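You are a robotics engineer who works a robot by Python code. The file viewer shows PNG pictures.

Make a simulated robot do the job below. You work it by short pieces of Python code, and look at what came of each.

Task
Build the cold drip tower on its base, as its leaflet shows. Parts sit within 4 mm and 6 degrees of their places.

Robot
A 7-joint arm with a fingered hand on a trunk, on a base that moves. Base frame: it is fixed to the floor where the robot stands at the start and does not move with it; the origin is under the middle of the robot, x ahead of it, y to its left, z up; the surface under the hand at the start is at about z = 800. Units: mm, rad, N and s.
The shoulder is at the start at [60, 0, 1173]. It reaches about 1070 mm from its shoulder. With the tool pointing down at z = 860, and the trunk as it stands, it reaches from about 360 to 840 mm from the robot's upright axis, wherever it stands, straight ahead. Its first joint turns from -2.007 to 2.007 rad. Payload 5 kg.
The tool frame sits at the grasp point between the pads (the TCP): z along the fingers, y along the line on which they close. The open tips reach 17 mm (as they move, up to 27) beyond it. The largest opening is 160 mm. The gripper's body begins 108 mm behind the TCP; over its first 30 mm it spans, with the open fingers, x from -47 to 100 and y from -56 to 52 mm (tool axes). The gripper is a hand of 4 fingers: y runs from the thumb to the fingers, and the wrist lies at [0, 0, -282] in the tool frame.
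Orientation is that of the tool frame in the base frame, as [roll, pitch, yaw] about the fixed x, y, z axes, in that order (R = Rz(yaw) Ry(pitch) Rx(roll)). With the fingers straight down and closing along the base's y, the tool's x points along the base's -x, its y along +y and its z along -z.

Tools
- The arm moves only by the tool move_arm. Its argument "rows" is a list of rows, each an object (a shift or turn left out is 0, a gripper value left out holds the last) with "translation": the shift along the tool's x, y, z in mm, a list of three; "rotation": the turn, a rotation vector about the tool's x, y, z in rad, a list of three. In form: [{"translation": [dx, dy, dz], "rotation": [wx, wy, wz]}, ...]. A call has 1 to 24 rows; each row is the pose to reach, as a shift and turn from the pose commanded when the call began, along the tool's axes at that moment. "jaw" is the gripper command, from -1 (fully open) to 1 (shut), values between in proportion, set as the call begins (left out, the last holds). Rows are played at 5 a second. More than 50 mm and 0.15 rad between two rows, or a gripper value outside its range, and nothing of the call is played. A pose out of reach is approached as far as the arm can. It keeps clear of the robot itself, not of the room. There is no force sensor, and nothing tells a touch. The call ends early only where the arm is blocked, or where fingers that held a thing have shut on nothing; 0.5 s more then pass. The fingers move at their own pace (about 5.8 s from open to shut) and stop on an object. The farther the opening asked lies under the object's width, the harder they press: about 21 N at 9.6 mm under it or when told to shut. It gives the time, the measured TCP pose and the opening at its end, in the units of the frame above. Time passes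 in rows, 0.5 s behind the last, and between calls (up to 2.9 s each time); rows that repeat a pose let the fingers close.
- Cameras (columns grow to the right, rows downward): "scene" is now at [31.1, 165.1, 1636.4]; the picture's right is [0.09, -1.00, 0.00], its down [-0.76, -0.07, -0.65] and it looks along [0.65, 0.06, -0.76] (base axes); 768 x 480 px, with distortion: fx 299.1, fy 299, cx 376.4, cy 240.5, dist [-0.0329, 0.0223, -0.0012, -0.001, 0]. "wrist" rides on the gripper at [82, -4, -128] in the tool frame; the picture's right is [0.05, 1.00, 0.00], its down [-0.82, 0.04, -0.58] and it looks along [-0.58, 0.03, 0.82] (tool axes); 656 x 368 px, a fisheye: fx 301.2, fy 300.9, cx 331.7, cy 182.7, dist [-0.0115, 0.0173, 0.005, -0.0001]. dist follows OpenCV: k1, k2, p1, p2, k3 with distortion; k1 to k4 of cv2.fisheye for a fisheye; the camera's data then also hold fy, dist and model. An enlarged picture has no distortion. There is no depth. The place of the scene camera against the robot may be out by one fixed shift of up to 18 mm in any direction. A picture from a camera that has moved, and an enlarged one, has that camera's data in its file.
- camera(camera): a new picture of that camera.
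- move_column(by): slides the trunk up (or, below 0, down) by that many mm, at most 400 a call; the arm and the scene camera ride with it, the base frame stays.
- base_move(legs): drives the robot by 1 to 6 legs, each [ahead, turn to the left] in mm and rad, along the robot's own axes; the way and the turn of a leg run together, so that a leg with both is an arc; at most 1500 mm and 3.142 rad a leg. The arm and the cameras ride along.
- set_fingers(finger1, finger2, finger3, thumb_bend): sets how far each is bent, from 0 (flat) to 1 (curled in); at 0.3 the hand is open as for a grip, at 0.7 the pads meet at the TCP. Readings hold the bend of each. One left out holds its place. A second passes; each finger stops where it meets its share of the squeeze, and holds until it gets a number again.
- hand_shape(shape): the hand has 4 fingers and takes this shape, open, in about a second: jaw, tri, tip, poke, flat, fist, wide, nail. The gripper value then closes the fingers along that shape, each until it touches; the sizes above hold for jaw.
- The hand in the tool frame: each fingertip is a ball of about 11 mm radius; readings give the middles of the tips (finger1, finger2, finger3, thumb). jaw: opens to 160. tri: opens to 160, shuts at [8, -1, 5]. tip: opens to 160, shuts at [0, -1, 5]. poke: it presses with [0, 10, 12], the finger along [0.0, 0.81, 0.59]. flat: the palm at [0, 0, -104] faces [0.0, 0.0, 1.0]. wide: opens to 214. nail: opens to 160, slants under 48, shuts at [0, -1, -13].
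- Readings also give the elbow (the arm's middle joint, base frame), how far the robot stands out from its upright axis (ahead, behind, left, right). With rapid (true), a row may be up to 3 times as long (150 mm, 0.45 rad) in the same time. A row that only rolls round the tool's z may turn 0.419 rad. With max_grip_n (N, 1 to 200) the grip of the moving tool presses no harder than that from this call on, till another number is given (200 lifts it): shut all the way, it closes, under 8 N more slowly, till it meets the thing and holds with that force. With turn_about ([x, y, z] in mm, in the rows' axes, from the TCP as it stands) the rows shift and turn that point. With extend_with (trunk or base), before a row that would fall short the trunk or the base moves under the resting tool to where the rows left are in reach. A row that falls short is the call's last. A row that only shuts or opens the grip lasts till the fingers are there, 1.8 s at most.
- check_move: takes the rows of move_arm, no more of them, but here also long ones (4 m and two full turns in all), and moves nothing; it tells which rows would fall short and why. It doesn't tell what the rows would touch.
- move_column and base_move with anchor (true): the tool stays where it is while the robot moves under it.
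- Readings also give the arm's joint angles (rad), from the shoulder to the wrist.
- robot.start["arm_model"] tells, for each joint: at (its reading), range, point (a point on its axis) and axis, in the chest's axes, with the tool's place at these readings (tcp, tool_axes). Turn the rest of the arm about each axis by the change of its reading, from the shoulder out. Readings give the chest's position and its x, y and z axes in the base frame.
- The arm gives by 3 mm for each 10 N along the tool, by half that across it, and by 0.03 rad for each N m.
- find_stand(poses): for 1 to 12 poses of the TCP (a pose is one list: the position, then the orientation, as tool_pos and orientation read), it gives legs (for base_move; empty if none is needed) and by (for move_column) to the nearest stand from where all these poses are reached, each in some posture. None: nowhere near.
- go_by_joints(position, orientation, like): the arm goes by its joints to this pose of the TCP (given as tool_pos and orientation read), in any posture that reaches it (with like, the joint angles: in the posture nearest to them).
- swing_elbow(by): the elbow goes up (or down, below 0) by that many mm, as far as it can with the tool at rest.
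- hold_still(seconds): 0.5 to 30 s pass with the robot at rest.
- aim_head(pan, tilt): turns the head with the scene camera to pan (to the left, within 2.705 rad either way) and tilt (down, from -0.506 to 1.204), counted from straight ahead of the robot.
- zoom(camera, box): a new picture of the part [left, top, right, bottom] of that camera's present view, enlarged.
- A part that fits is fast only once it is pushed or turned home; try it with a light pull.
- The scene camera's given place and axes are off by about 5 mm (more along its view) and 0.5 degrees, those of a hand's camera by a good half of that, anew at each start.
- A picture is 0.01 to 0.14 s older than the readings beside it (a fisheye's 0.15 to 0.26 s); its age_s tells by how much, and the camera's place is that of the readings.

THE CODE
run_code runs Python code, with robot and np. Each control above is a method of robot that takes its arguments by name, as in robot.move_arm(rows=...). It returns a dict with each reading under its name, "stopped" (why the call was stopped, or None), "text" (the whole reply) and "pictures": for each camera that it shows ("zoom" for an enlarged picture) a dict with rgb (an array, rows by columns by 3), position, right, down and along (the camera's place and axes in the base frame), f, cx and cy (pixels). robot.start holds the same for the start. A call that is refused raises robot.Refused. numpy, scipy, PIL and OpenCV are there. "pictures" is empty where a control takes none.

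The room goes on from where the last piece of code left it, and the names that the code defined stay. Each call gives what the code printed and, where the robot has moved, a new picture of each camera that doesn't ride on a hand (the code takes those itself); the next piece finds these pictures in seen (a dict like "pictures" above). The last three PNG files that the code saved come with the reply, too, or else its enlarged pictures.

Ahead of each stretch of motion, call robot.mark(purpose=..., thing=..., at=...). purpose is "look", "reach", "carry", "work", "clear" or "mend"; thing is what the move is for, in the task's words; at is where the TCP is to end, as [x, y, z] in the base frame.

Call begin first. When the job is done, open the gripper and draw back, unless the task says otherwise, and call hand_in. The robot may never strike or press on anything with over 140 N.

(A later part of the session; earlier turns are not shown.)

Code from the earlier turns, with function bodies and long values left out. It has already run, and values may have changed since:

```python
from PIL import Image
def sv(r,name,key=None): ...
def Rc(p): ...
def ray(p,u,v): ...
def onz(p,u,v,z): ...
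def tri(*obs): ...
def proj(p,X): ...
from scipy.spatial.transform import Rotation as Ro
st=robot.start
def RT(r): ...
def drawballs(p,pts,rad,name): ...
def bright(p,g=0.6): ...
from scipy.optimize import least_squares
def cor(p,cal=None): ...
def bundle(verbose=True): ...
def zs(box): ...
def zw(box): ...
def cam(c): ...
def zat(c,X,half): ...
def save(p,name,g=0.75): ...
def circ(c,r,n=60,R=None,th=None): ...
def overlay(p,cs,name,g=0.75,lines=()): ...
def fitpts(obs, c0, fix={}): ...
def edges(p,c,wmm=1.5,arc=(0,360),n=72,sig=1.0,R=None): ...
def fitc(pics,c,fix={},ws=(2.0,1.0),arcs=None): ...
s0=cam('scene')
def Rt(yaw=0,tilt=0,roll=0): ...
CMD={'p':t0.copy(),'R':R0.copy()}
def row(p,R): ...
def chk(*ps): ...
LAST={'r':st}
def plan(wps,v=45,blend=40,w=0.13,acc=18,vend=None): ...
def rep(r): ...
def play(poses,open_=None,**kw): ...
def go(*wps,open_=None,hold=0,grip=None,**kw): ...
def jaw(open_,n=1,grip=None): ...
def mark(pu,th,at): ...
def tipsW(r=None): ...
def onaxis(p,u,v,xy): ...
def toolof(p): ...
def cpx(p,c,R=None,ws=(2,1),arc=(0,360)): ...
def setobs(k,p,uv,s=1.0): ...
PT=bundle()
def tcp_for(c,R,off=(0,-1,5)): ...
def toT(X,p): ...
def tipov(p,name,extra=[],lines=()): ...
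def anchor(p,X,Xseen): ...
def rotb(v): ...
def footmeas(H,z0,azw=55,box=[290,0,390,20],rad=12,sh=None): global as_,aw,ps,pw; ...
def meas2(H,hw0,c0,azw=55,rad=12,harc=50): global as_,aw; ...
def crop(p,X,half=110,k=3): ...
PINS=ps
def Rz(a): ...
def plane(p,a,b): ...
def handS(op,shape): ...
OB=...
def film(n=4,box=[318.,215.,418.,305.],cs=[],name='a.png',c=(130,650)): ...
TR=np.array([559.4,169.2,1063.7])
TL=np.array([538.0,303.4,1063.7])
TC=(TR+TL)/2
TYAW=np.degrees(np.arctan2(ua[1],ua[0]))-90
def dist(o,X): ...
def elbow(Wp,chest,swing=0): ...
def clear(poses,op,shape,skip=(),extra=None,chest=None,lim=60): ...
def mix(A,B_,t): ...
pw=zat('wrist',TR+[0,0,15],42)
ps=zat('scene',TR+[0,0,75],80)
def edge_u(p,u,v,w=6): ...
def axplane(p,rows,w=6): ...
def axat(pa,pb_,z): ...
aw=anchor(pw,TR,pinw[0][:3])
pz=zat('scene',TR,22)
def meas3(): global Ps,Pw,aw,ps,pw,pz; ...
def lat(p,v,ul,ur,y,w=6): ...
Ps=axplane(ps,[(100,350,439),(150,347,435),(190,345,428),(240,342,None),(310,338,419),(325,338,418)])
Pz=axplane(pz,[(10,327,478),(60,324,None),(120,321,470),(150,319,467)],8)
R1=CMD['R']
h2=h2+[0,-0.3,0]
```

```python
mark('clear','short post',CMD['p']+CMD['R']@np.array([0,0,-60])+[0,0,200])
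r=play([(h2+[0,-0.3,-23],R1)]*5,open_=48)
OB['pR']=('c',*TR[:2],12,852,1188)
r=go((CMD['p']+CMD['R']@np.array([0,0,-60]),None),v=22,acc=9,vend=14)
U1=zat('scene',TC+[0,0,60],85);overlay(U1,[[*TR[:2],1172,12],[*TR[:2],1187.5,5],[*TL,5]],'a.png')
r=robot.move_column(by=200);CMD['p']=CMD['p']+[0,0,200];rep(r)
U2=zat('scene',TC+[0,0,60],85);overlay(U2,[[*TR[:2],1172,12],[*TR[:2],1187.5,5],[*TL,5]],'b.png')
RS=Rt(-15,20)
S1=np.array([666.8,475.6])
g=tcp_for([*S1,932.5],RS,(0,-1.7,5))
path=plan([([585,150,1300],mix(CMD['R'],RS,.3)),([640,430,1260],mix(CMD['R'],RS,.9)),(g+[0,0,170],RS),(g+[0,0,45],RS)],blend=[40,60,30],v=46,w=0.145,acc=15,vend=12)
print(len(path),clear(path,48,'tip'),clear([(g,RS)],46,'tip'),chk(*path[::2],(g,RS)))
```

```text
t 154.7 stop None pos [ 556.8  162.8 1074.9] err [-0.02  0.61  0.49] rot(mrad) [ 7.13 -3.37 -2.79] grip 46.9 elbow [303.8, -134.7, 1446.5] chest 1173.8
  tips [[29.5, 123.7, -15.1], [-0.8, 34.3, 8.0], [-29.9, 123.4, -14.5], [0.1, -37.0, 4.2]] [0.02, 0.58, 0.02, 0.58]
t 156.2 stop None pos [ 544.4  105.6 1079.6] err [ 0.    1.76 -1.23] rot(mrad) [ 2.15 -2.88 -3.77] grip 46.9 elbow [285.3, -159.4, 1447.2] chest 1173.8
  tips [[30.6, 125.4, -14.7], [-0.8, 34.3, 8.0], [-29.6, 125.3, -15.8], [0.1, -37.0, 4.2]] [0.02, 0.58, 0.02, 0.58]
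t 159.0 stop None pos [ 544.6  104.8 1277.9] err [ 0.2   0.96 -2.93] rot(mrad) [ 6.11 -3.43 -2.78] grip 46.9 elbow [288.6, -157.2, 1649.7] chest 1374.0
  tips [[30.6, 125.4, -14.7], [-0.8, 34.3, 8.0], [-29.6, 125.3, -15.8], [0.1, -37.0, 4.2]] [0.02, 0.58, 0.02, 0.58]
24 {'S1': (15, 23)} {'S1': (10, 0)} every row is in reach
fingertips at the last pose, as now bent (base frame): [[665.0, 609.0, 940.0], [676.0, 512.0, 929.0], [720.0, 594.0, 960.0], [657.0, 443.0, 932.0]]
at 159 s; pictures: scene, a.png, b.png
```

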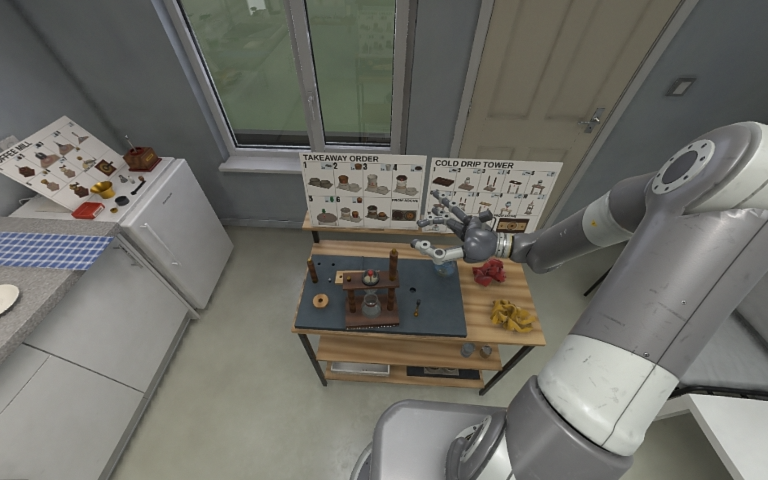

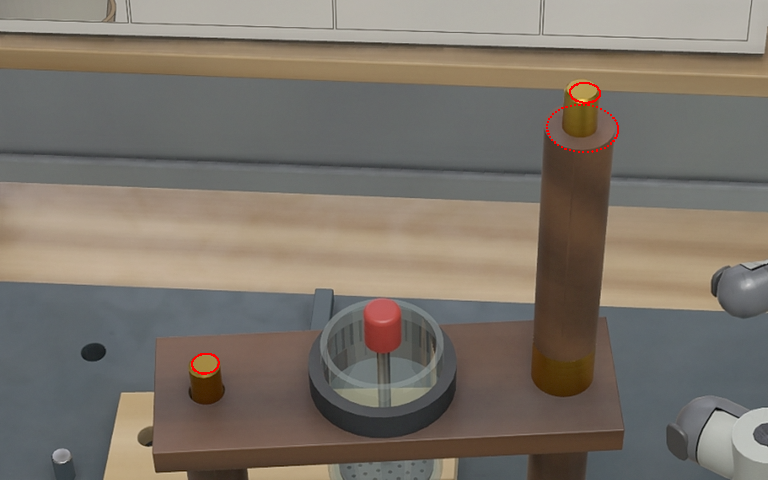

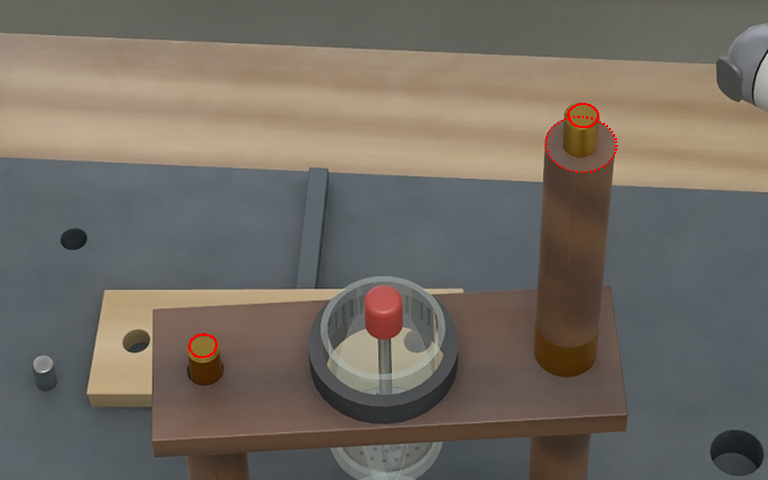

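```python
mark('reach','short post',g)
r=play(path)
pw=zat('wrist',[*S1,945],42);print(toolof(pw)[1],r['joint angles'])
c=fitc([pw],[*S1,947.5,12],fix={3:12},ws=(4,2.5,1.5,1));print(c,c[0][:3]-toolof(pw)[1],np.r_[S1,0]-g)
tipov(pw,'a.png',[c[0]])
```

```text
t 164.3 stop None pos [664.8 480.2 980.3] err [-0.79  2.52 -1.9 ] rot(mrad) [ 0.29 -1.05 -3.59] grip 46.8 elbow [326.1, 270.5, 1448.2] chest 1373.6
  tips [[30.6, 125.4, -14.7], [0.4, 34.6, 7.0], [-29.6, 125.3, -15.8], [0.1, -37.0, 4.2]] [0.02, 0.58, 0.02, 0.58]
[662.53 479.78 979.89] [-0.801, 1.269, -0.049, 0.955, -0.607, 0.904, -0.504]
(array([666.07, 475.67, 949.73,  12.  ]), 0.04) [  3.54  -4.12 -30.17] [   1.21   -2.08 -937.2 ]
at 164 s; pictures: scene, a.png
```

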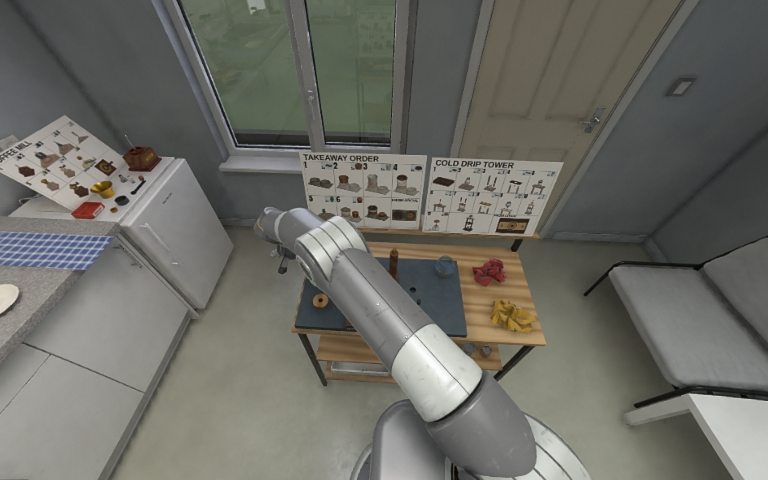

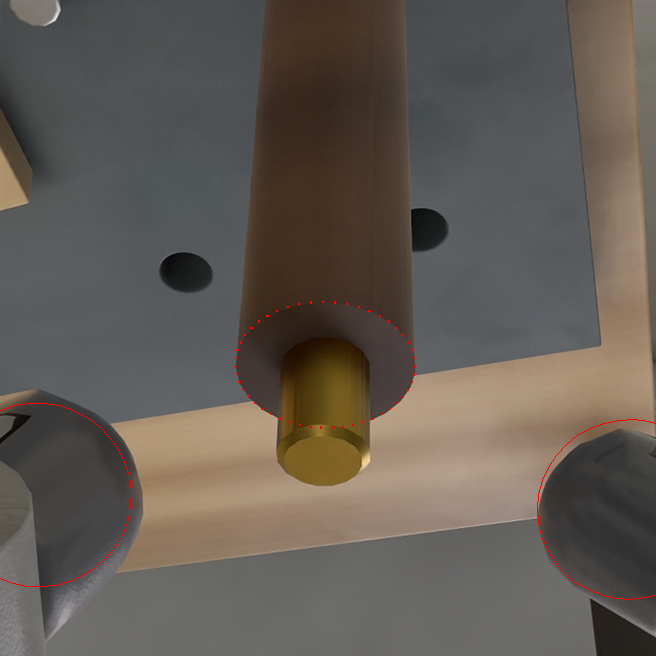

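```python
g=g+[1.5,-2.2,2]
r=go((g,None),open_=38,v=18,acc=9)
r=jaw(12)
assert 18<r['grip_width']<25
RS2=Rt(-65,20)
h=tcp_for([*TL[:2],932.5+(1063.7-824)+12],RS2,(0,-1.2,5))
mark('carry','short post',h-[0,0,28])
del OB['S1']
path=plan([(g+[0,0,150],RS),([620,410,1235],mix(RS,RS2,.5)),(h+[0,0,48],RS2),(h,RS2)],blend=[60,50,22],v=44,w=0.14,acc=8,vend=9)
held=[[*(RS.T@np.array([0,0,-dz])+[0,-1,5]),13] for dz in range(0,100,12)]
cl=clear(path,24,'tip',extra=held);print(len(path),cl)
assert all(v[0]>7 for v in cl.values())
r=play(path+[path[-1]]*2)
pw=zat('wrist',TL+[0,0,15],40);ps=zat('scene',TL+[0,0,65],62);pz=zat('scene',TL+[0,0,10],28);w13=cam('wrist');print(toolof(pw)[1])
overlay(pw,[],'a.png');overlay(ps,[[*TL,5]],'b.png');overlay(pz,[[*TL,5]],'c.png')
```

```text
t 165.5 stop None pos [665.4 475.6 938.1] err [-1.69  0.12 -1.1 ] rot(mrad) [ 0.55 -0.08 -4.59] grip 37.5 elbow [329.6, 278.4, 1419.4] chest 1373.6
  tips [[29.7, 123.3, -12.8], [0.0, 28.7, 5.9], [-29.7, 123.0, -12.2], [0.1, -30.6, 3.8]] [0.03, 0.61, 0.03, 0.61]
t 166.6 stop None pos [665.4 475.2 937.1] err [-1.69 -0.28 -2.1 ] rot(mrad) [ 0.55 -0.08 -4.59] grip 21.7 elbow [329.6, 278.4, 1419.4] chest 1373.0
  tips [[29.9, 115.1, -6.0], [-0.1, 19.8, 4.9], [-30.4, 113.3, -5.7], [0.5, -21.7, 3.3]] [0.11, 0.66, 0.12, 0.65]
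16 {'tower': (27, 15), 'pL': (11, 15), 'cup': (31, 15), 'knob': (48, 14)}
t 170.4 stop None pos [ 536.   306.9 1188. ] err [-2.36  1.44 -0.9 ] rot(mrad) [-2.28  2.66  3.64] grip 21.4 elbow [224.9, 200.0, 1662.2] chest 1373.0
  tips [[29.6, 97.1, 3.3], [-0.1, 19.8, 4.9], [-29.5, 96.2, 3.9], [0.1, -21.0, 3.6]] [0.25, 0.66, 0.26, 0.65]
[ 535.23  304.44 1189.65]
at 170 s; pictures: scene, a.png, b.png, c.png
```

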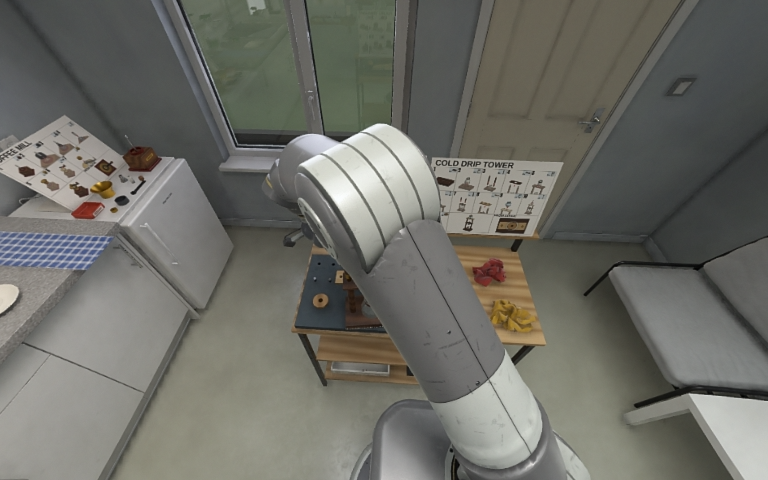

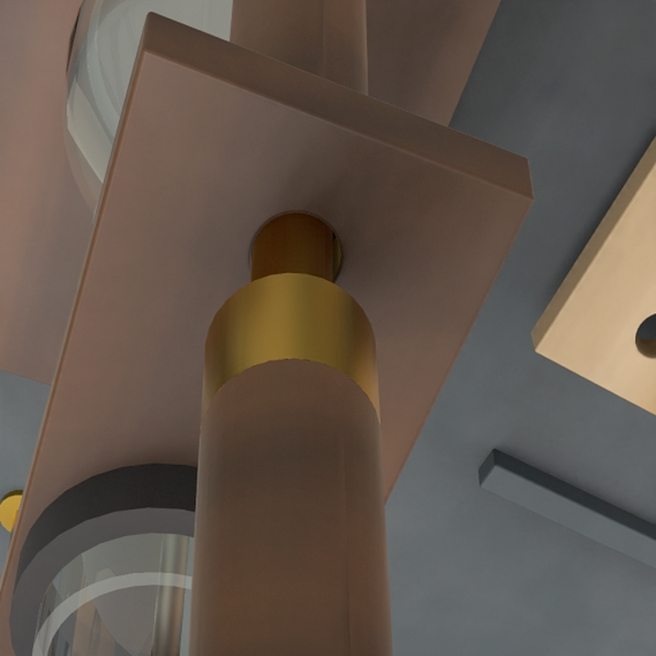

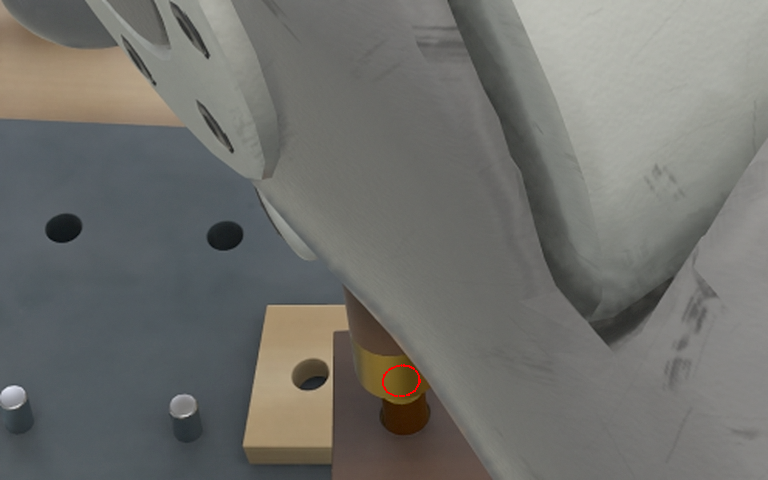

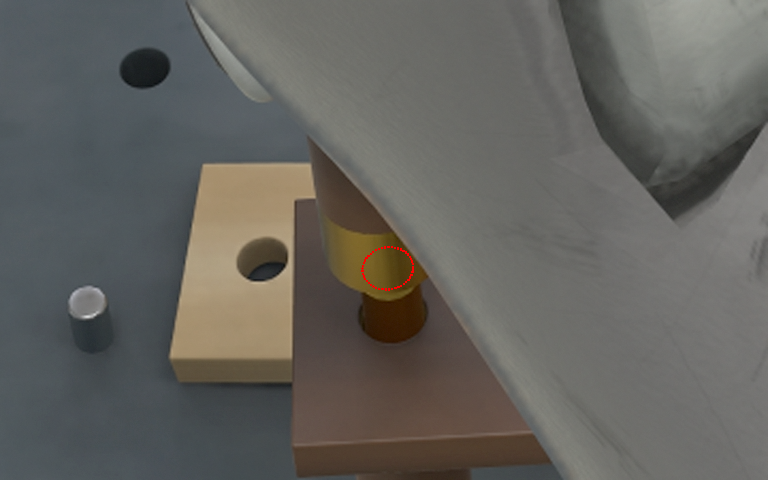

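```python
def measL(hw0,hs0,c0,show=True):
    global aw,az
    H=np.r_[TL[:2],1048]
    hw_,e1=fitc([pw],[*hw0[:3],6.8],fix={2:1048,3:6.75},ws=(0.8,0.5),arcs=[(25,205)])
    hs_,e2=fitc([pz],[*hs0[:3],6.8],fix={2:1048,3:6.75},ws=(0.8,0.5),arcs=[(100,290)])
    aw=anchor(pw,H,hw_[:3]);az=anchor(pz,H,hs_[:3])
    c,e=fitc([aw,az],[*c0[:3],12],fix={3:12},ws=(1.2,.8,0.5),arcs=[(30,200),(105,235)]);print('holes',hw_,e1,hs_,e2,'\nfoot',c,e,'offset from hole',c[:3]-TL)
    overlay(crop(aw,c[:3],130,2.5),[c,[*H,6.75]],'a.png',1);overlay(crop(az,c[:3],110,3),[c,[*H,6.75]],'b.png',1);return c,hw_,hs_
H=np.r_[TL[:2],1048]
hw0=fitpts([(pw,[(249,258),(262,225),(296,211),(330,225),(343,258)])],[*H,6.8],{2:1048,3:6.75})[0]
hs0=fitpts([(pz,[(358,315),(368,336),(392,344),(418,335),(428,313)])],[*H,6.8],{2:1048,3:6.75})[0]
aw=anchor(pw,H,hw0[:3]);az=anchor(pz,H,hs0[:3])
c0=fitpts([(aw,[(204,355),(222,305),(255,280),(292,273),(330,281),(362,308),(377,352)]),(az,[(327,255),(340,278),(360,290),(388,294),(412,288),(426,280)])],[*TL[:2],1075,12],{3:12});print(c0)
c,hw_,hs_=measL(hw0,hs0,c0[0])
def latn(p,v,ul,ur,X,w=4):
    q=cor(p);d=ray(q,edge_u(p,ul,v,w),v)[1]+ray(q,edge_u(p,ur,v,w),v)[1];o=q['position'];t=((np.array(X[:2])-o[:2])@d[:2])/(d[:2]@d[:2]);return o+t*d-np.r_[X[:2],0]
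print('pin w',latn(aw,265,251,333,TL),latn(aw,270,251,333,TL),'pin s',latn(az,305,361,423,TL))
print('post w',[latn(aw,*a,TL) for a in [(380,203,378),(470,199,383),(560,194,386),(640,190,388)]])
print('post top (tool)',toT(c[:3]+cor(pw)['position']-aw['position'],pw),'expected',np.array([0,-1.2,5])+RS.T@np.array([0,0,-109]))
```

```text
(array([ 537.95,  302.96, 1074.08,   12.  ]), 0.04)
holes [ 534.96  299.74 1048.      6.75] 0.07 [ 537.5   303.48 1048.      6.75] 0.05 
foot [ 538.18  302.98 1073.44   12.  ] 0.14 offset from hole [ 0.18 -0.42  9.74]
pin w [  -0.14   -0.07 1050.6 ] [  -0.16   -0.08 1052.  ] pin s [   0.08   -0.32 1051.31]
post w [array([   0.26,    0.14, 1080.62]), array([   0.2 ,    0.1 , 1101.21]), array([   0.68,    0.35, 1119.65]), array([   0.92,    0.49, 1134.52])]
post top (tool) [ 35.28  -1.77 110.83] expected [ 37.28  -1.2  107.43]
at 170 s; pictures: a.png, b.png
```

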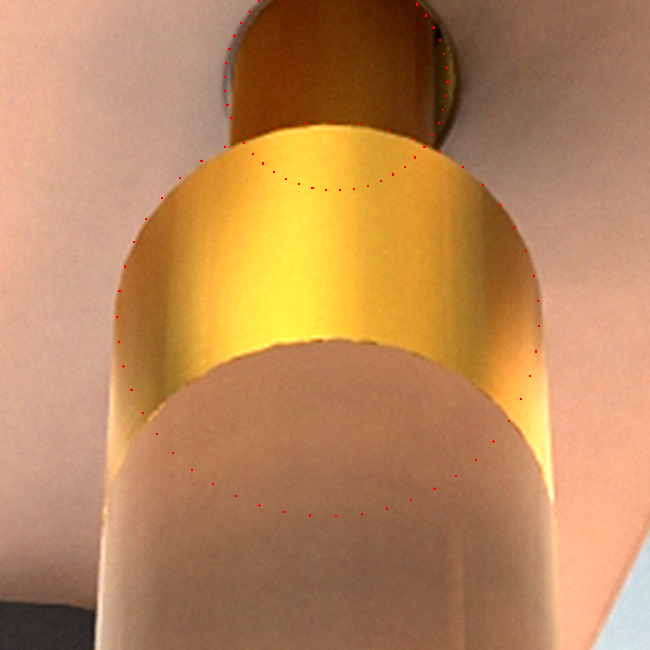

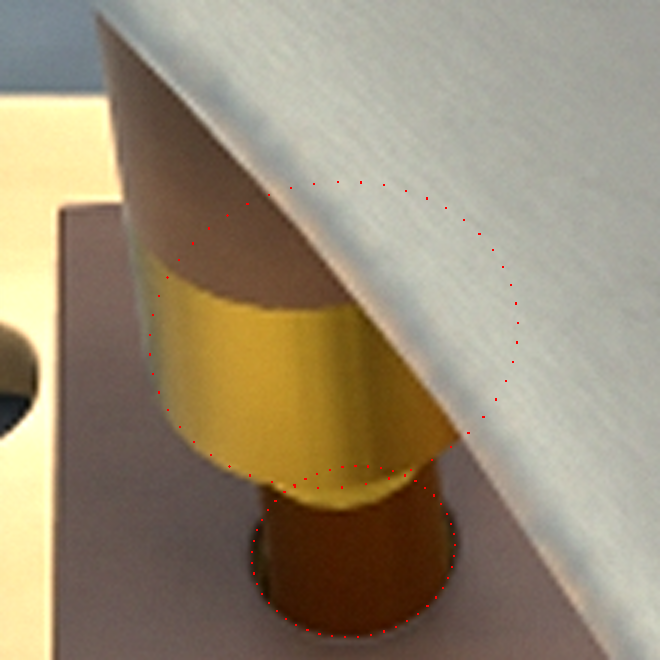

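```python
h2=CMD['p']+[-0.2,-0.1,0];R1=CMD['R']
r=play([(h2+[0,0,-d],R1) for d in (3,7,9.5,11.5,13.5,14,14)])
pw=zat('wrist',TL+[0,0,5],40);pz=zat('scene',TL+[0,0,10],28);print(toolof(pw)[1])
overlay(pw,[],'a.png');overlay(pz,[[*hs_[:2],1060,12],[*hs_[:2],1064,12]],'c.png')
```

```text
t 172.1 stop None pos [ 537.1  305.5 1173.6] err [-1.06  0.14 -1.3 ] rot(mrad) [-2.28  2.66  3.64] grip 21.4 elbow [231.0, 204.3, 1657.7] chest 1373.0
  tips [[29.6, 97.1, 3.3], [-0.1, 19.8, 4.9], [-29.5, 96.2, 3.9], [0.1, -21.0, 3.6]] [0.25, 0.66, 0.26, 0.65]
[ 536.86  306.3  1173.35]
at 172 s; pictures: scene, a.png, c.png
```

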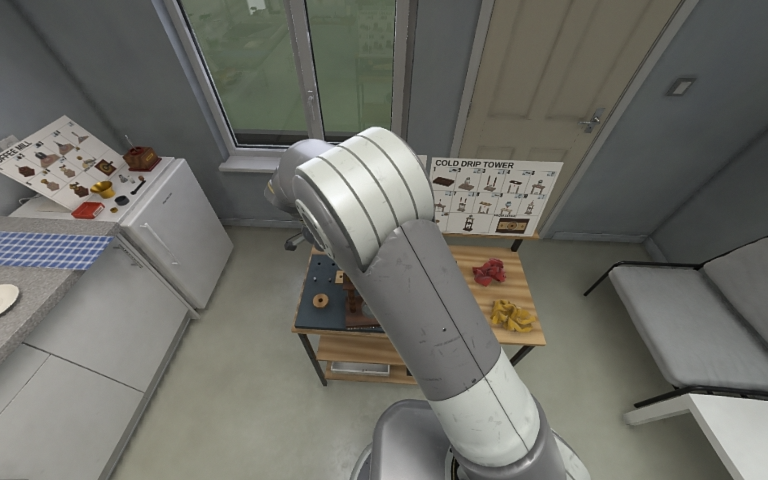

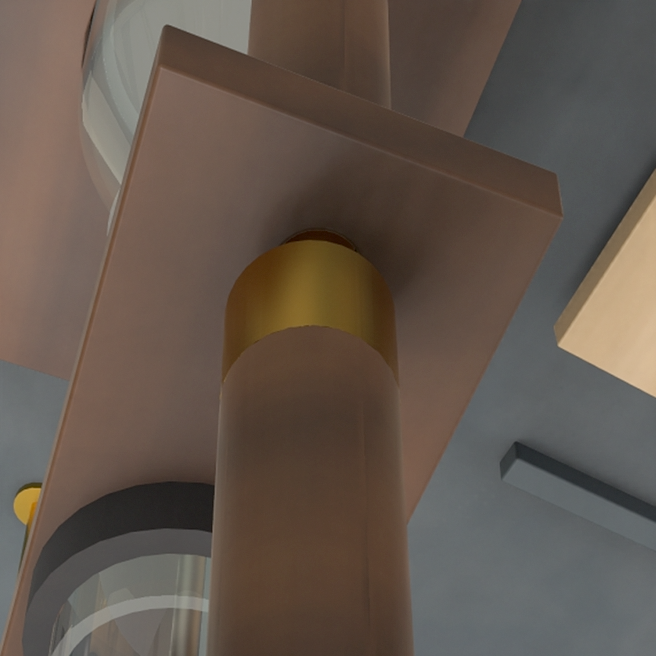

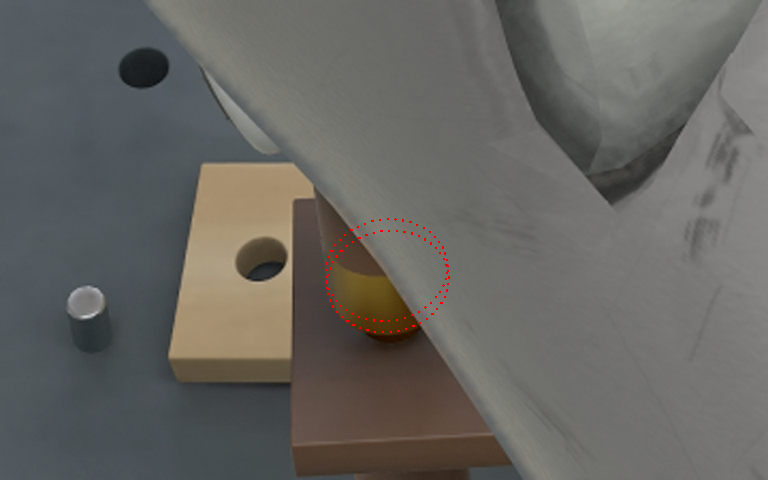

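```python
r=play([(h2+[0,0,-d],R1) for d in (16.5,20,23,25,26,26.3)])
pw=zat('wrist',TL+[0,0,-5],40);pz=zat('scene',TL+[0,0,10],28)
overlay(pw,[],'a.png');overlay(pz,[[*hs_[:2],1048,12]],'c.png')
AM=st['arm_model']
def fk(qj,chest):
    Tm=np.eye(4);P_=[];A_=[]
    for i in range(7):
        p=np.array(AM['point'][i]);a=np.array(AM['axis'][i]);P_.append(Tm[:3,:3]@p+Tm[:3,3]+chest);A_.append(Tm[:3,:3]@a)
        R=rotb(a*(qj[i]-AM['at'][i]));M=np.eye(4);M[:3,:3]=R;M[:3,3]=p-R@p;Tm=Tm@M
    return np.array(P_),np.array(A_),Tm[:3,:3]@AM['tcp']+Tm[:3,3]+chest
P_,A_,tc=fk(st['joint angles'],np.array(st['chest position']))
q=cor(s0);q['rgb']=np.array(overlay(s0,[],None,lines=[np.linspace(P_[5],P_[5]+100*A_[5],5)]))
drawballs(q,[P_[5]-A_[4]*s for s in (0,60,120,180,250)],50,'b.png')
Image.open('b.png').crop((360,0,620,180)).resize((1040,720),Image.BICUBIC).save('b.png')
print(fk(r['joint angles'],np.array(r['chest position']))[2])
```

```text
t 173.3 stop None pos [ 537.3  304.8 1162.2] err [-0.86 -0.56 -0.4 ] rot(mrad) [-1.48  0.96  4.33] grip 21.4 elbow [230.7, 208.7, 1649.8] chest 1373.1
  tips [[29.6, 97.1, 3.3], [-0.1, 19.8, 4.9], [-29.5, 96.2, 3.9], [0.1, -21.0, 3.6]] [0.25, 0.66, 0.26, 0.65]
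[ 537.86  305.29 1160.59]
at 173 s; pictures: scene, a.png, c.png, b.png
```

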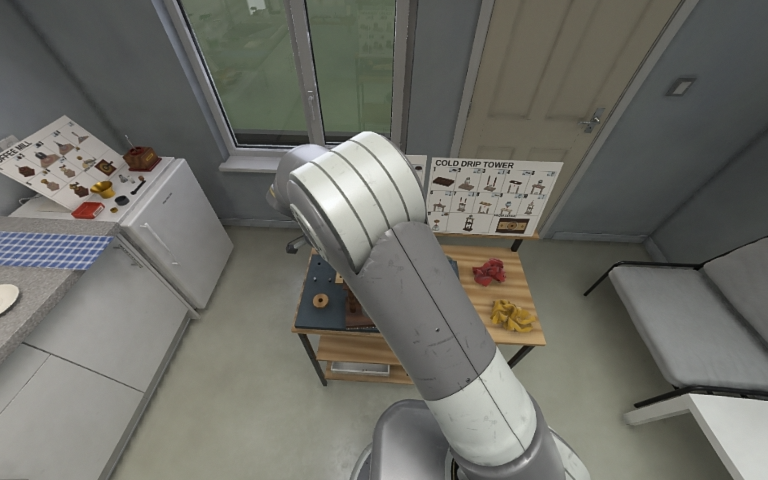

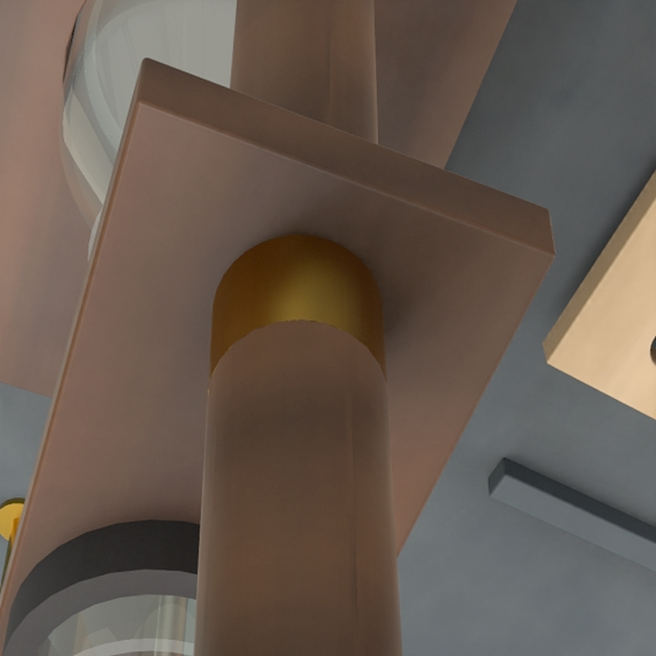

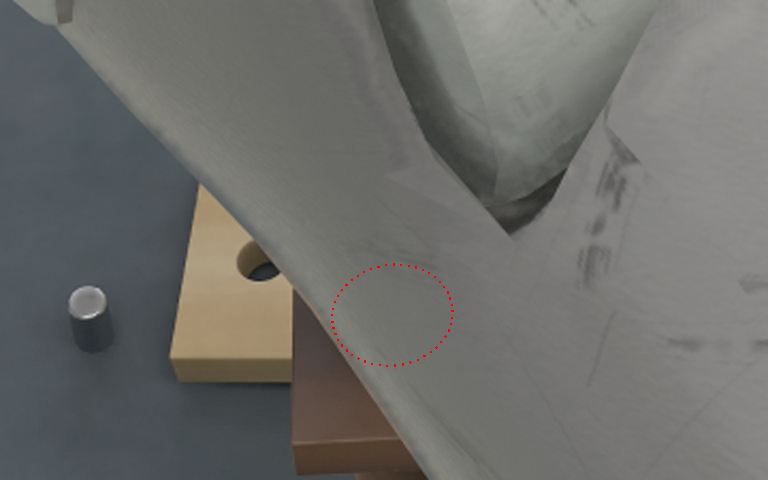

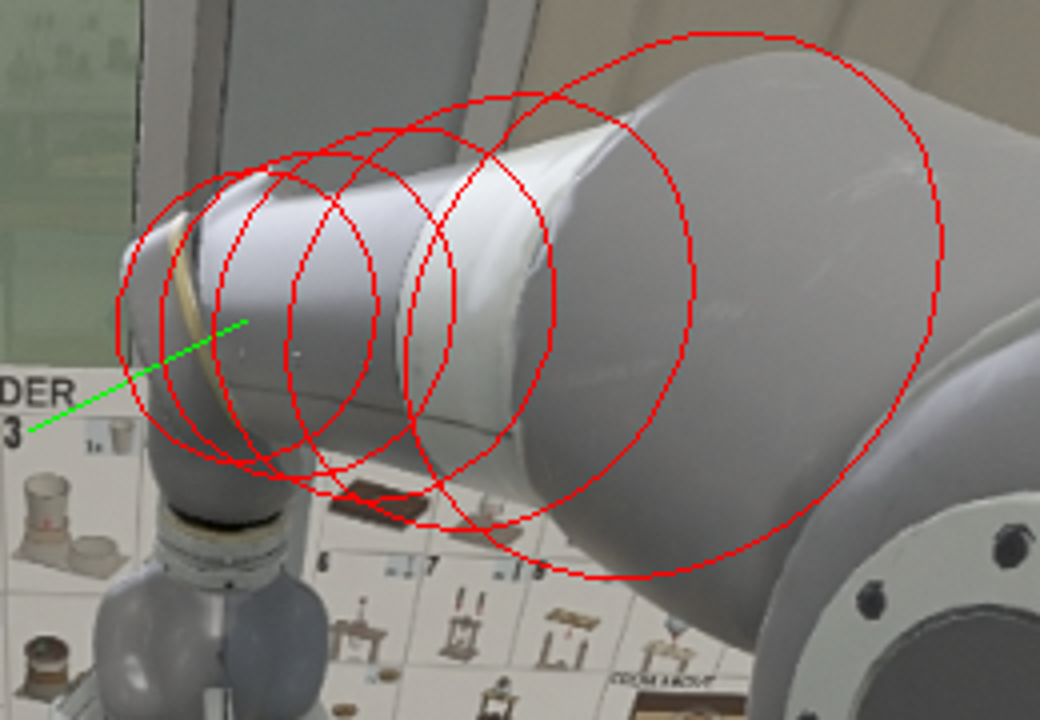

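```python
mark('clear','short post',CMD['p']+[0,0,70])
r=jaw(36)
r=robot.hand_shape(shape='jaw');rep(r)
OB['pL']=('c',*TL[:2],12,852,1188)
print('rail',onz(cor(PINS),311,125,834),onz(cor(PINS),294,270,834),onz(cor(U2),308,288,834))
hL,hR=PT['light hL'],PT['light hR'];ux=(hL-hR)/np.linalg.norm(hL-hR);LC=(hL+hR)/2
yawL=np.degrees(np.arctan2(-ux[1],-ux[0]));tiltL=np.degrees(np.arcsin(-ux[2]));print(yawL,tiltL,LC)
RB=Rt(yawL,tiltL,1.3)
del OB['light']
g=tcp_for(LC-26*ux+RB@[0,0,4],RB,(0,-1,5))
p0=CMD['p'].copy()
path=plan([(p0+[0,0,75],CMD['R']),([g[0]+5,g[1],1235],RB),(g+[0,0,60],RB)],blend=[25,50],v=40,w=0.145,acc=13,vend=11)
print(g,len(path),clear(path,160,'jaw'),clear(path,84,'jaw'),'\n',clear([(g,RB)],80,'jaw'),chk(*path[::2],(g,RB)))
```

```text
t 174.8 stop None pos [ 537.8  306.2 1160.6] err [-0.36  0.84 -2.  ] rot(mrad) [-2.28  2.66  3.64] grip 37.5 elbow [230.8, 208.6, 1655.0] chest 1373.0
  tips [[30.2, 123.6, -14.5], [-0.5, 27.7, 5.9], [-30.1, 124.1, -14.0], [-0.1, -30.8, 4.2]] [0.02, 0.61, 0.03, 0.61]
t 175.7 stop None pos [ 537.7  306.2 1160.6] err [-0.46  0.84 -2.  ] rot(mrad) [-2.28  2.66  3.64] grip 159.9 elbow [230.8, 208.6, 1655.0] chest 1373.0
  tips [[30.1, 92.4, 6.0], [0.6, 89.5, 7.0], [-30.1, 92.8, 6.2], [0.3, -90.1, 6.6]] [0.29, 0.31, 0.29, 0.31]
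rail [800.56 299.79 834.  ] [729.92 297.08 834.  ] [726.79 295.78 834.  ]
-88.31270426938096 5.503524927870991 [687.72 307.01 845.29]
[689.46 281.26 848.8 ] 17 {'ledge': (16, 13), 'leaf': (31, 7), 'tower': (9, 12), 'pL': (33, 16), 'arm:pL': (41, 16), 'cup': (22, 12), 'knob': (44, 11), 'base': (38, 16)} {'ledge': (45, 13), 'tower': (24, 12), 'pL': (29, 0), 'arm:pL': (41, 16), 'cup': (35, 14), 'knob': (57, 11), 'base': (47, 16)} 
 {'arm:pR': (26, 0), 'pL': (48, 0), 'arm:pL': (7, 0), 'cup': (57, 0), 'base': (13, 0)} every row is in reach
fingertips at the last pose, as now bent (base frame): [[780.0, 315.0, 840.0], [778.0, 285.0, 842.0], [782.0, 255.0, 846.0], [599.0, 279.0, 839.0]]
at 176 s; pictures: scene
```

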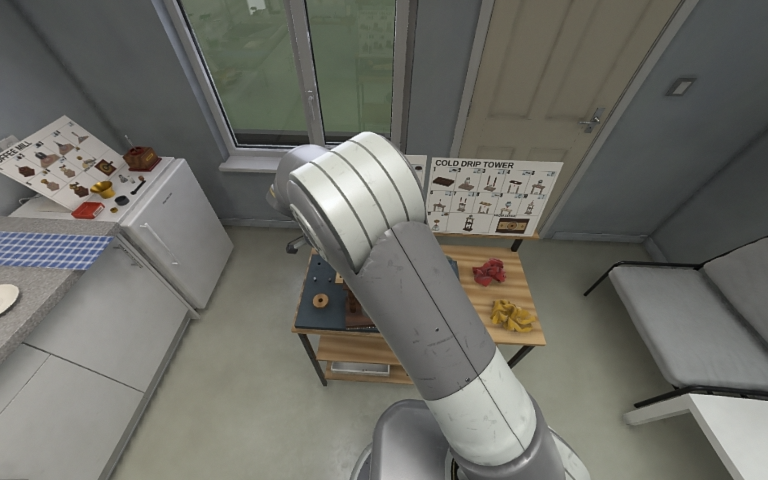

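```python
mark('reach','light shelf',g)
r=play(path+[path[-1]],open_=80)
def armclear(r=None,dz=0):
    r=r or LAST['r'];P_,A_,tc=fk(r['joint angles'],np.array(r['chest position']))
    ss=np.linspace(0,300,31);X=P_[5]-np.outer(ss,A_[4])+np.outer(1-ss/800,[0,0,dz]);rad=np.interp(ss,[0,50,180,260],[50,43,45,58])
    return {k:round(float((dist(o,X)-rad).min())) for k,o in OB.items() if (dist(o,X)-rad).min()<100}
print(armclear(),armclear(dz=-60))
pw=zat('wrist',LC,85);print(toolof(pw)[1])
RLb=np.c_[np.cross(ux,[0,0,1])/np.linalg.norm(np.cross(ux,[0,0,1])),ux,np.zeros(3)];RLb[:,2]=np.cross(RLb[:,0],ux)
tipov(pw,'a.png',[[*hL,6.7,RLb],[*hR,6.7,RLb],[*LC,15.7,RLb]],lines=[[PT['light '+k] for k in('FL','FR','NR','NL','NL')]]);LB0=pw
```

```text
t 179.5 stop None pos [688.7 283.5 907. ] err [-0.76  2.24 -1.8 ] rot(mrad) [-0.98  1.06  1.65] grip 79.3 elbow [389.7, 194.7, 1432.0] chest 1373.0
  tips [[30.0, 50.0, 6.0], [0.7, 49.6, 6.7], [-30.0, 49.8, 5.7], [0.3, -53.6, 4.1]] [0.5, 0.5, 0.5, 0.5]
{'leaf': 97, 'pR': 90, 'pL': 51} {'leaf': 97, 'tower': 89, 'pR': 64, 'pL': 18, 'cup': 85, 'knob': 90}
[685.6  282.03 906.89]
at 180 s; pictures: scene, a.png
```

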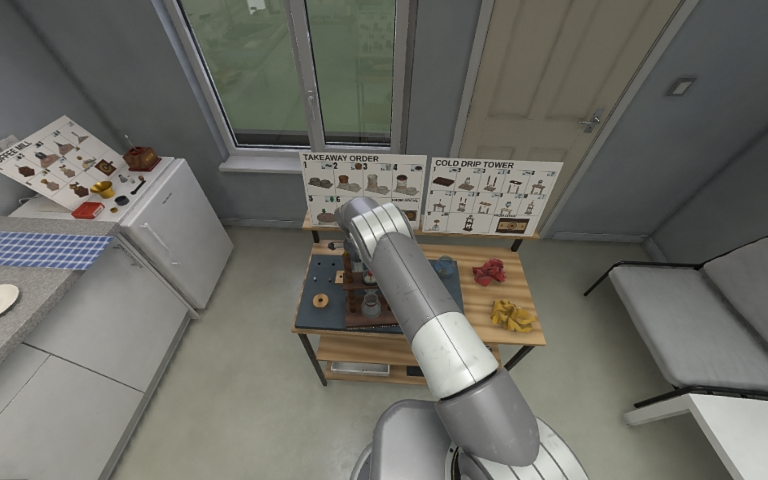

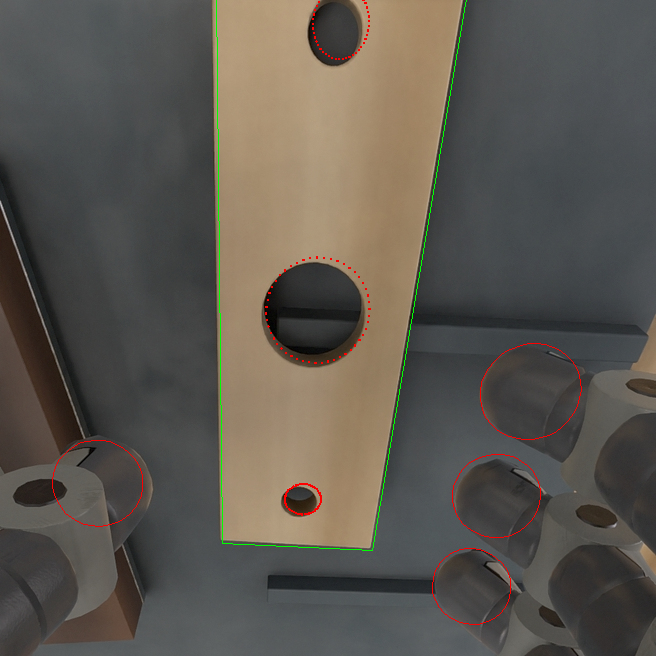

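```python
def fkR(qj):
    R=np.eye(3)
    for i in range(7): R=R@rotb(np.array(AM['axis'][i])*(qj[i]-AM['at'][i]))
    return R@np.array(AM['tool_axes']).T
def swiv(P_):
    u=P_[5]-P_[1];u/=np.linalg.norm(u);up=np.array([0,0,1.])-u[2]*u;up/=np.linalg.norm(up);e=P_[3]-P_[1];return np.arctan2(e@np.cross(up,u),e@up)
def ik(p,R,sw,q0=None,chest=None):
    q0=np.array(LAST['r']['joint angles'] if q0 is None else q0);chest=np.array(LAST['r']['chest position'] if chest is None else chest)
    def f(q):
        P_,A_,tc=fk(q,chest);return np.r_[tc-p,Ro.from_matrix(fkR(q)@R.T).as_rotvec()*300,(swiv(P_)-sw)*100]
    s=least_squares(f,q0);return {'joint angles':s.x,'chest position':chest,'cost':s.cost}
sw=swiv(fk(r['joint angles'],np.array(r['chest position']))[0]);print(sw,r['joint angles'])
g=g+[1.8,-2.5,1.0]
for s_ in (sw-0.2,sw,sw+0.1): a=ik(g,RB,s_);print(round(s_,2),a['cost'],armclear(a))
pa=zat('scene',[560,300,1190],90);overlay(pa,[[*TL[:2],1188,6]],'a.png')
```

```text
0.17664050244365687 [-0.552, 1.325, -0.176, 1.023, -0.152, 0.962, 0.148]
-0.02 3.641431634282707e-23 {'leaf': 96, 'tower': 91, 'pR': 50, 'pL': 28, 'cup': 86, 'knob': 90}
0.18 5.296483545878361e-26 {'leaf': 96, 'tower': 91, 'pR': 58, 'pL': 20, 'cup': 85, 'knob': 89}
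0.28 3.848030978004847e-25 {'leaf': 96, 'tower': 91, 'pR': 62, 'pL': 15, 'cup': 85, 'knob': 89}
at 180 s; pictures: a.png
```

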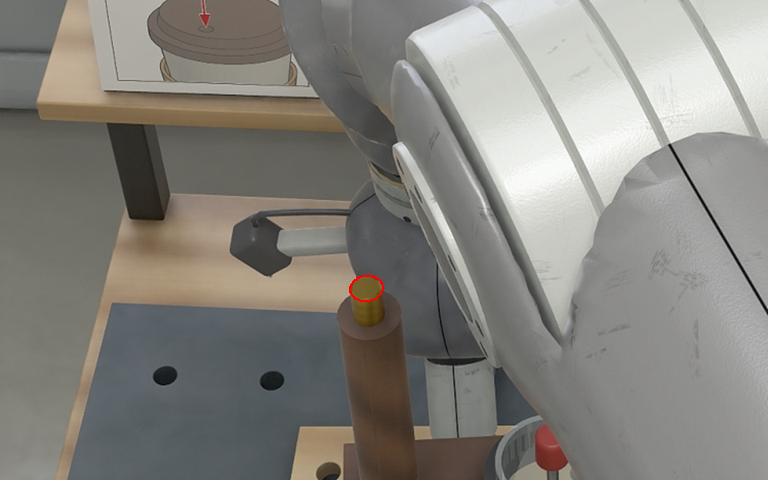

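```python
r=go((g,None),open_=73,v=14,acc=9,vend=5)
r=jaw(49)
print(armclear())
pw=zat('wrist',LC+[0,12,0],78);print(toolof(pw)[1]);tipov(pw,'a.png');LB1=pw
pa=zat('scene',[560,300,1190],90);overlay(pa,[[*TL[:2],1188,6]],'b.png')
```

```text
t 181.0 stop None pos [690.  280.  848.1] err [-1.26  1.24 -1.7 ] rot(mrad) [2.05 0.16 3.75] grip 73.1 elbow [399.8, 193.6, 1379.7] chest 1373.0
  tips [[30.0, 46.8, 6.2], [1.2, 47.1, 6.6], [-29.5, 47.4, 6.4], [0.6, -49.3, 4.3]] [0.52, 0.52, 0.52, 0.52]
t 182.3 stop None pos [690.  280.  848.2] err [-1.26  1.24 -1.6 ] rot(mrad) [2.05 0.16 3.75] grip 54.7 elbow [397.5, 191.9, 1378.5] chest 1373.0
  tips [[30.0, 37.7, 5.8], [0.3, 38.0, 6.5], [-29.6, 38.3, 6.2], [-0.3, -38.9, 4.1]] [0.56, 0.56, 0.56, 0.57]
{'leaf': 96, 'tower': 91, 'pR': 58, 'pL': 18, 'cup': 85, 'knob': 89}
[687.81 279.53 848.16]
at 182 s; pictures: scene, a.png, b.png
```

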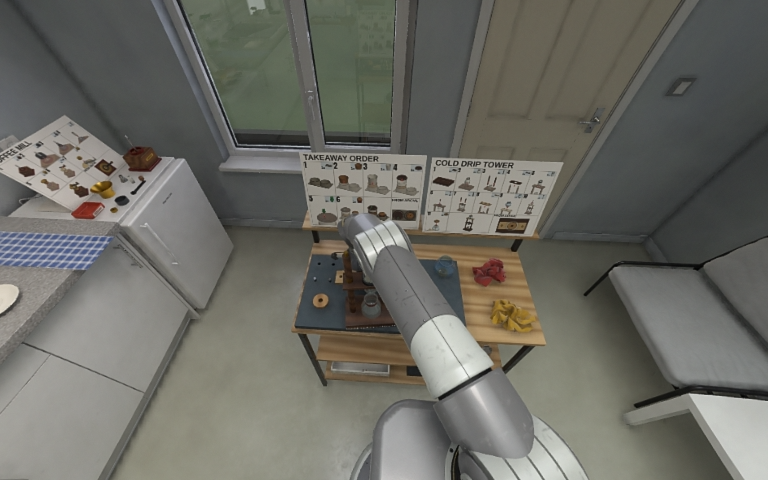

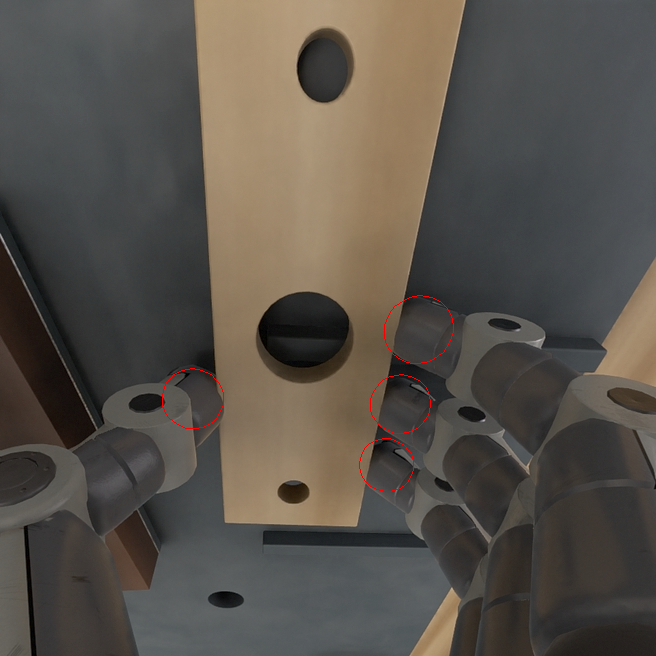

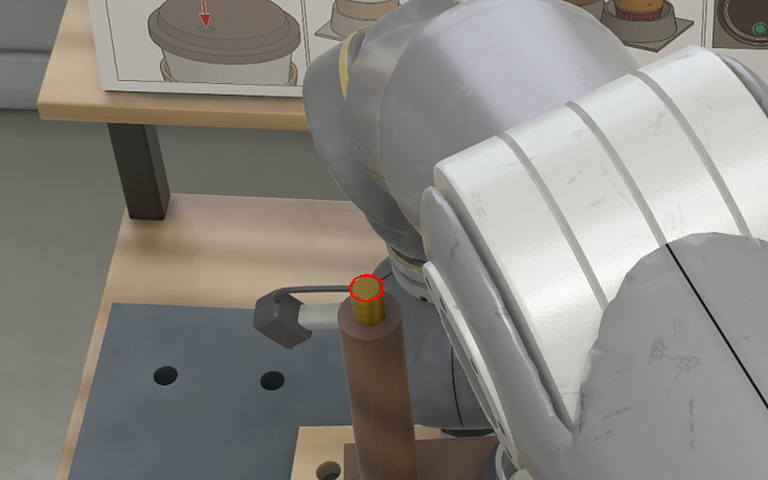

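```python
UR=tri((cor(U1),582.5,89.5),(cor(U2),582,114.5));print('right top',UR,onz(cor(U2),582,114.5,1188.3),'left top',onz(cor(pa),366.5,287.5,1188.3),'left lower pin in U2',onz(cor(U2),203.5,347,1063.7))
RE=Rt(-90+TYAW,0,1.3)
h=tcp_for([TC[0],TC[1],1188.3+12+10],RE,(26.5,-0.7,2.5))+[1,-0.8,1]
mark('carry','light shelf',h-[0,0,26])
held=[[x,y,8.5,9] for x in np.linspace(-55,108,10) for y in(-22,0,22)]
path=plan([(g+[0,0,120],RB),(g+[-4,-10,410],mix(RB,RE,.6)),(h+[0,0,42],RE),(h,RE)],blend=[30,55,25],v=44,acc=8,vend=9)
cl=clear(path,56,'jaw',extra=held);print(len(path),cl)
assert all(v[0]>6 for v in cl.values())
r=play(path+[path[-1]]*2)
w14=cam('wrist');save(w14,'a.png');print(toolof(w14)[1])
ps=zat('scene',[*TC[:2],1195],62);save(ps,'b.png')
pw=zw([300,0,400,30]);save(pw,'c.png')
```

```text
right top (array([ 557.33,  169.92, 1190.6 ]), np.float64(0.2)) [ 559.2   169.67 1188.3 ] left top [ 538.03  303.33 1188.3 ] left lower pin in U2 [ 537.47  303.12 1063.7 ]
18 {'ledge': (55, 3), 'tower': (30, 5), 'pR': (8, 17), 'arm:pR': (28, 0), 'pL': (8, 17), 'arm:pL': (12, 0), 'cup': (38, 5), 'knob': (57, 6), 'base': (25, 0)}
t 186.8 stop None pos [ 555.2  211.8 1210.4] err [ 0.69  2.37 -3.42] rot(mrad) [-2.46  2.75 -1.93] grip 54.0 elbow [235.8, 102.9, 1703.5] chest 1373.0
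  tips [[30.0, 37.7, 5.8], [0.3, 38.0, 6.5], [-29.6, 38.3, 6.2], [-0.3, -38.9, 4.1]] [0.56, 0.56, 0.56, 0.57]
[ 553.03  210.87 1209.77]
at 187 s; pictures: scene, a.png, b.png, c.png
```

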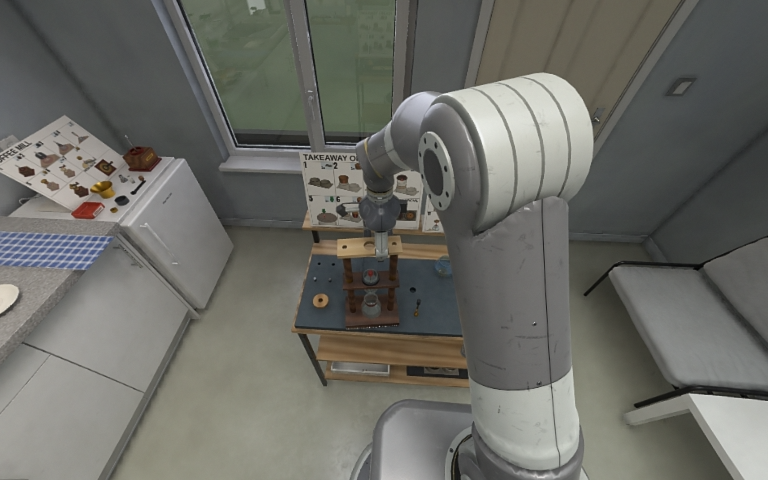

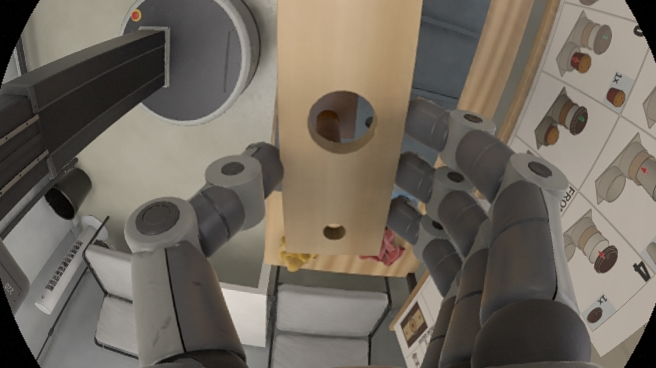

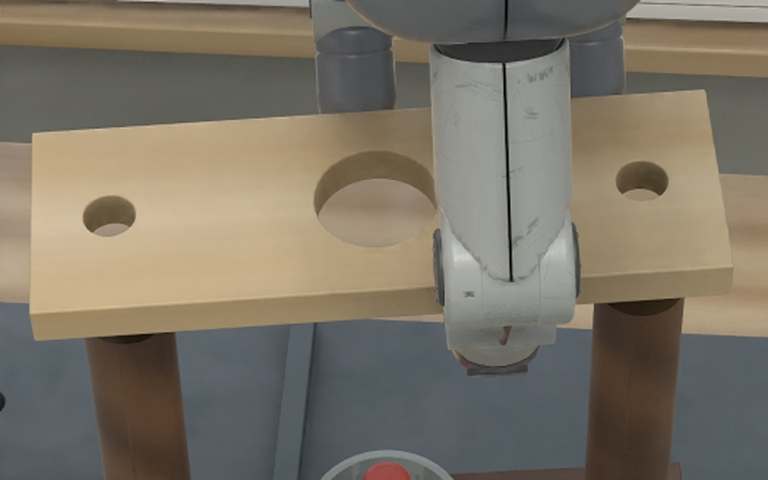

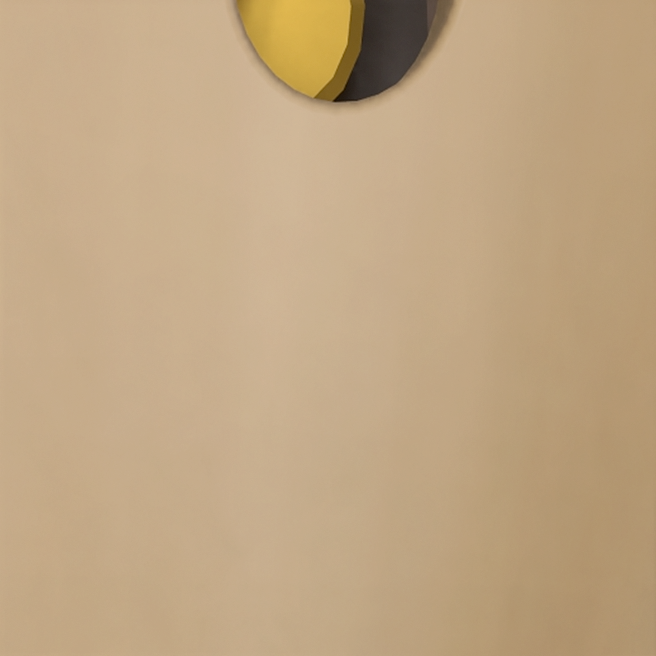

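```python
pw=zw([270,0,430,8]);save(pw,'a.png')
pf=zw([270,85,410,250]);save(pf,'b.png',0.55)
```

```text
at 187 s; pictures: a.png, b.png
```

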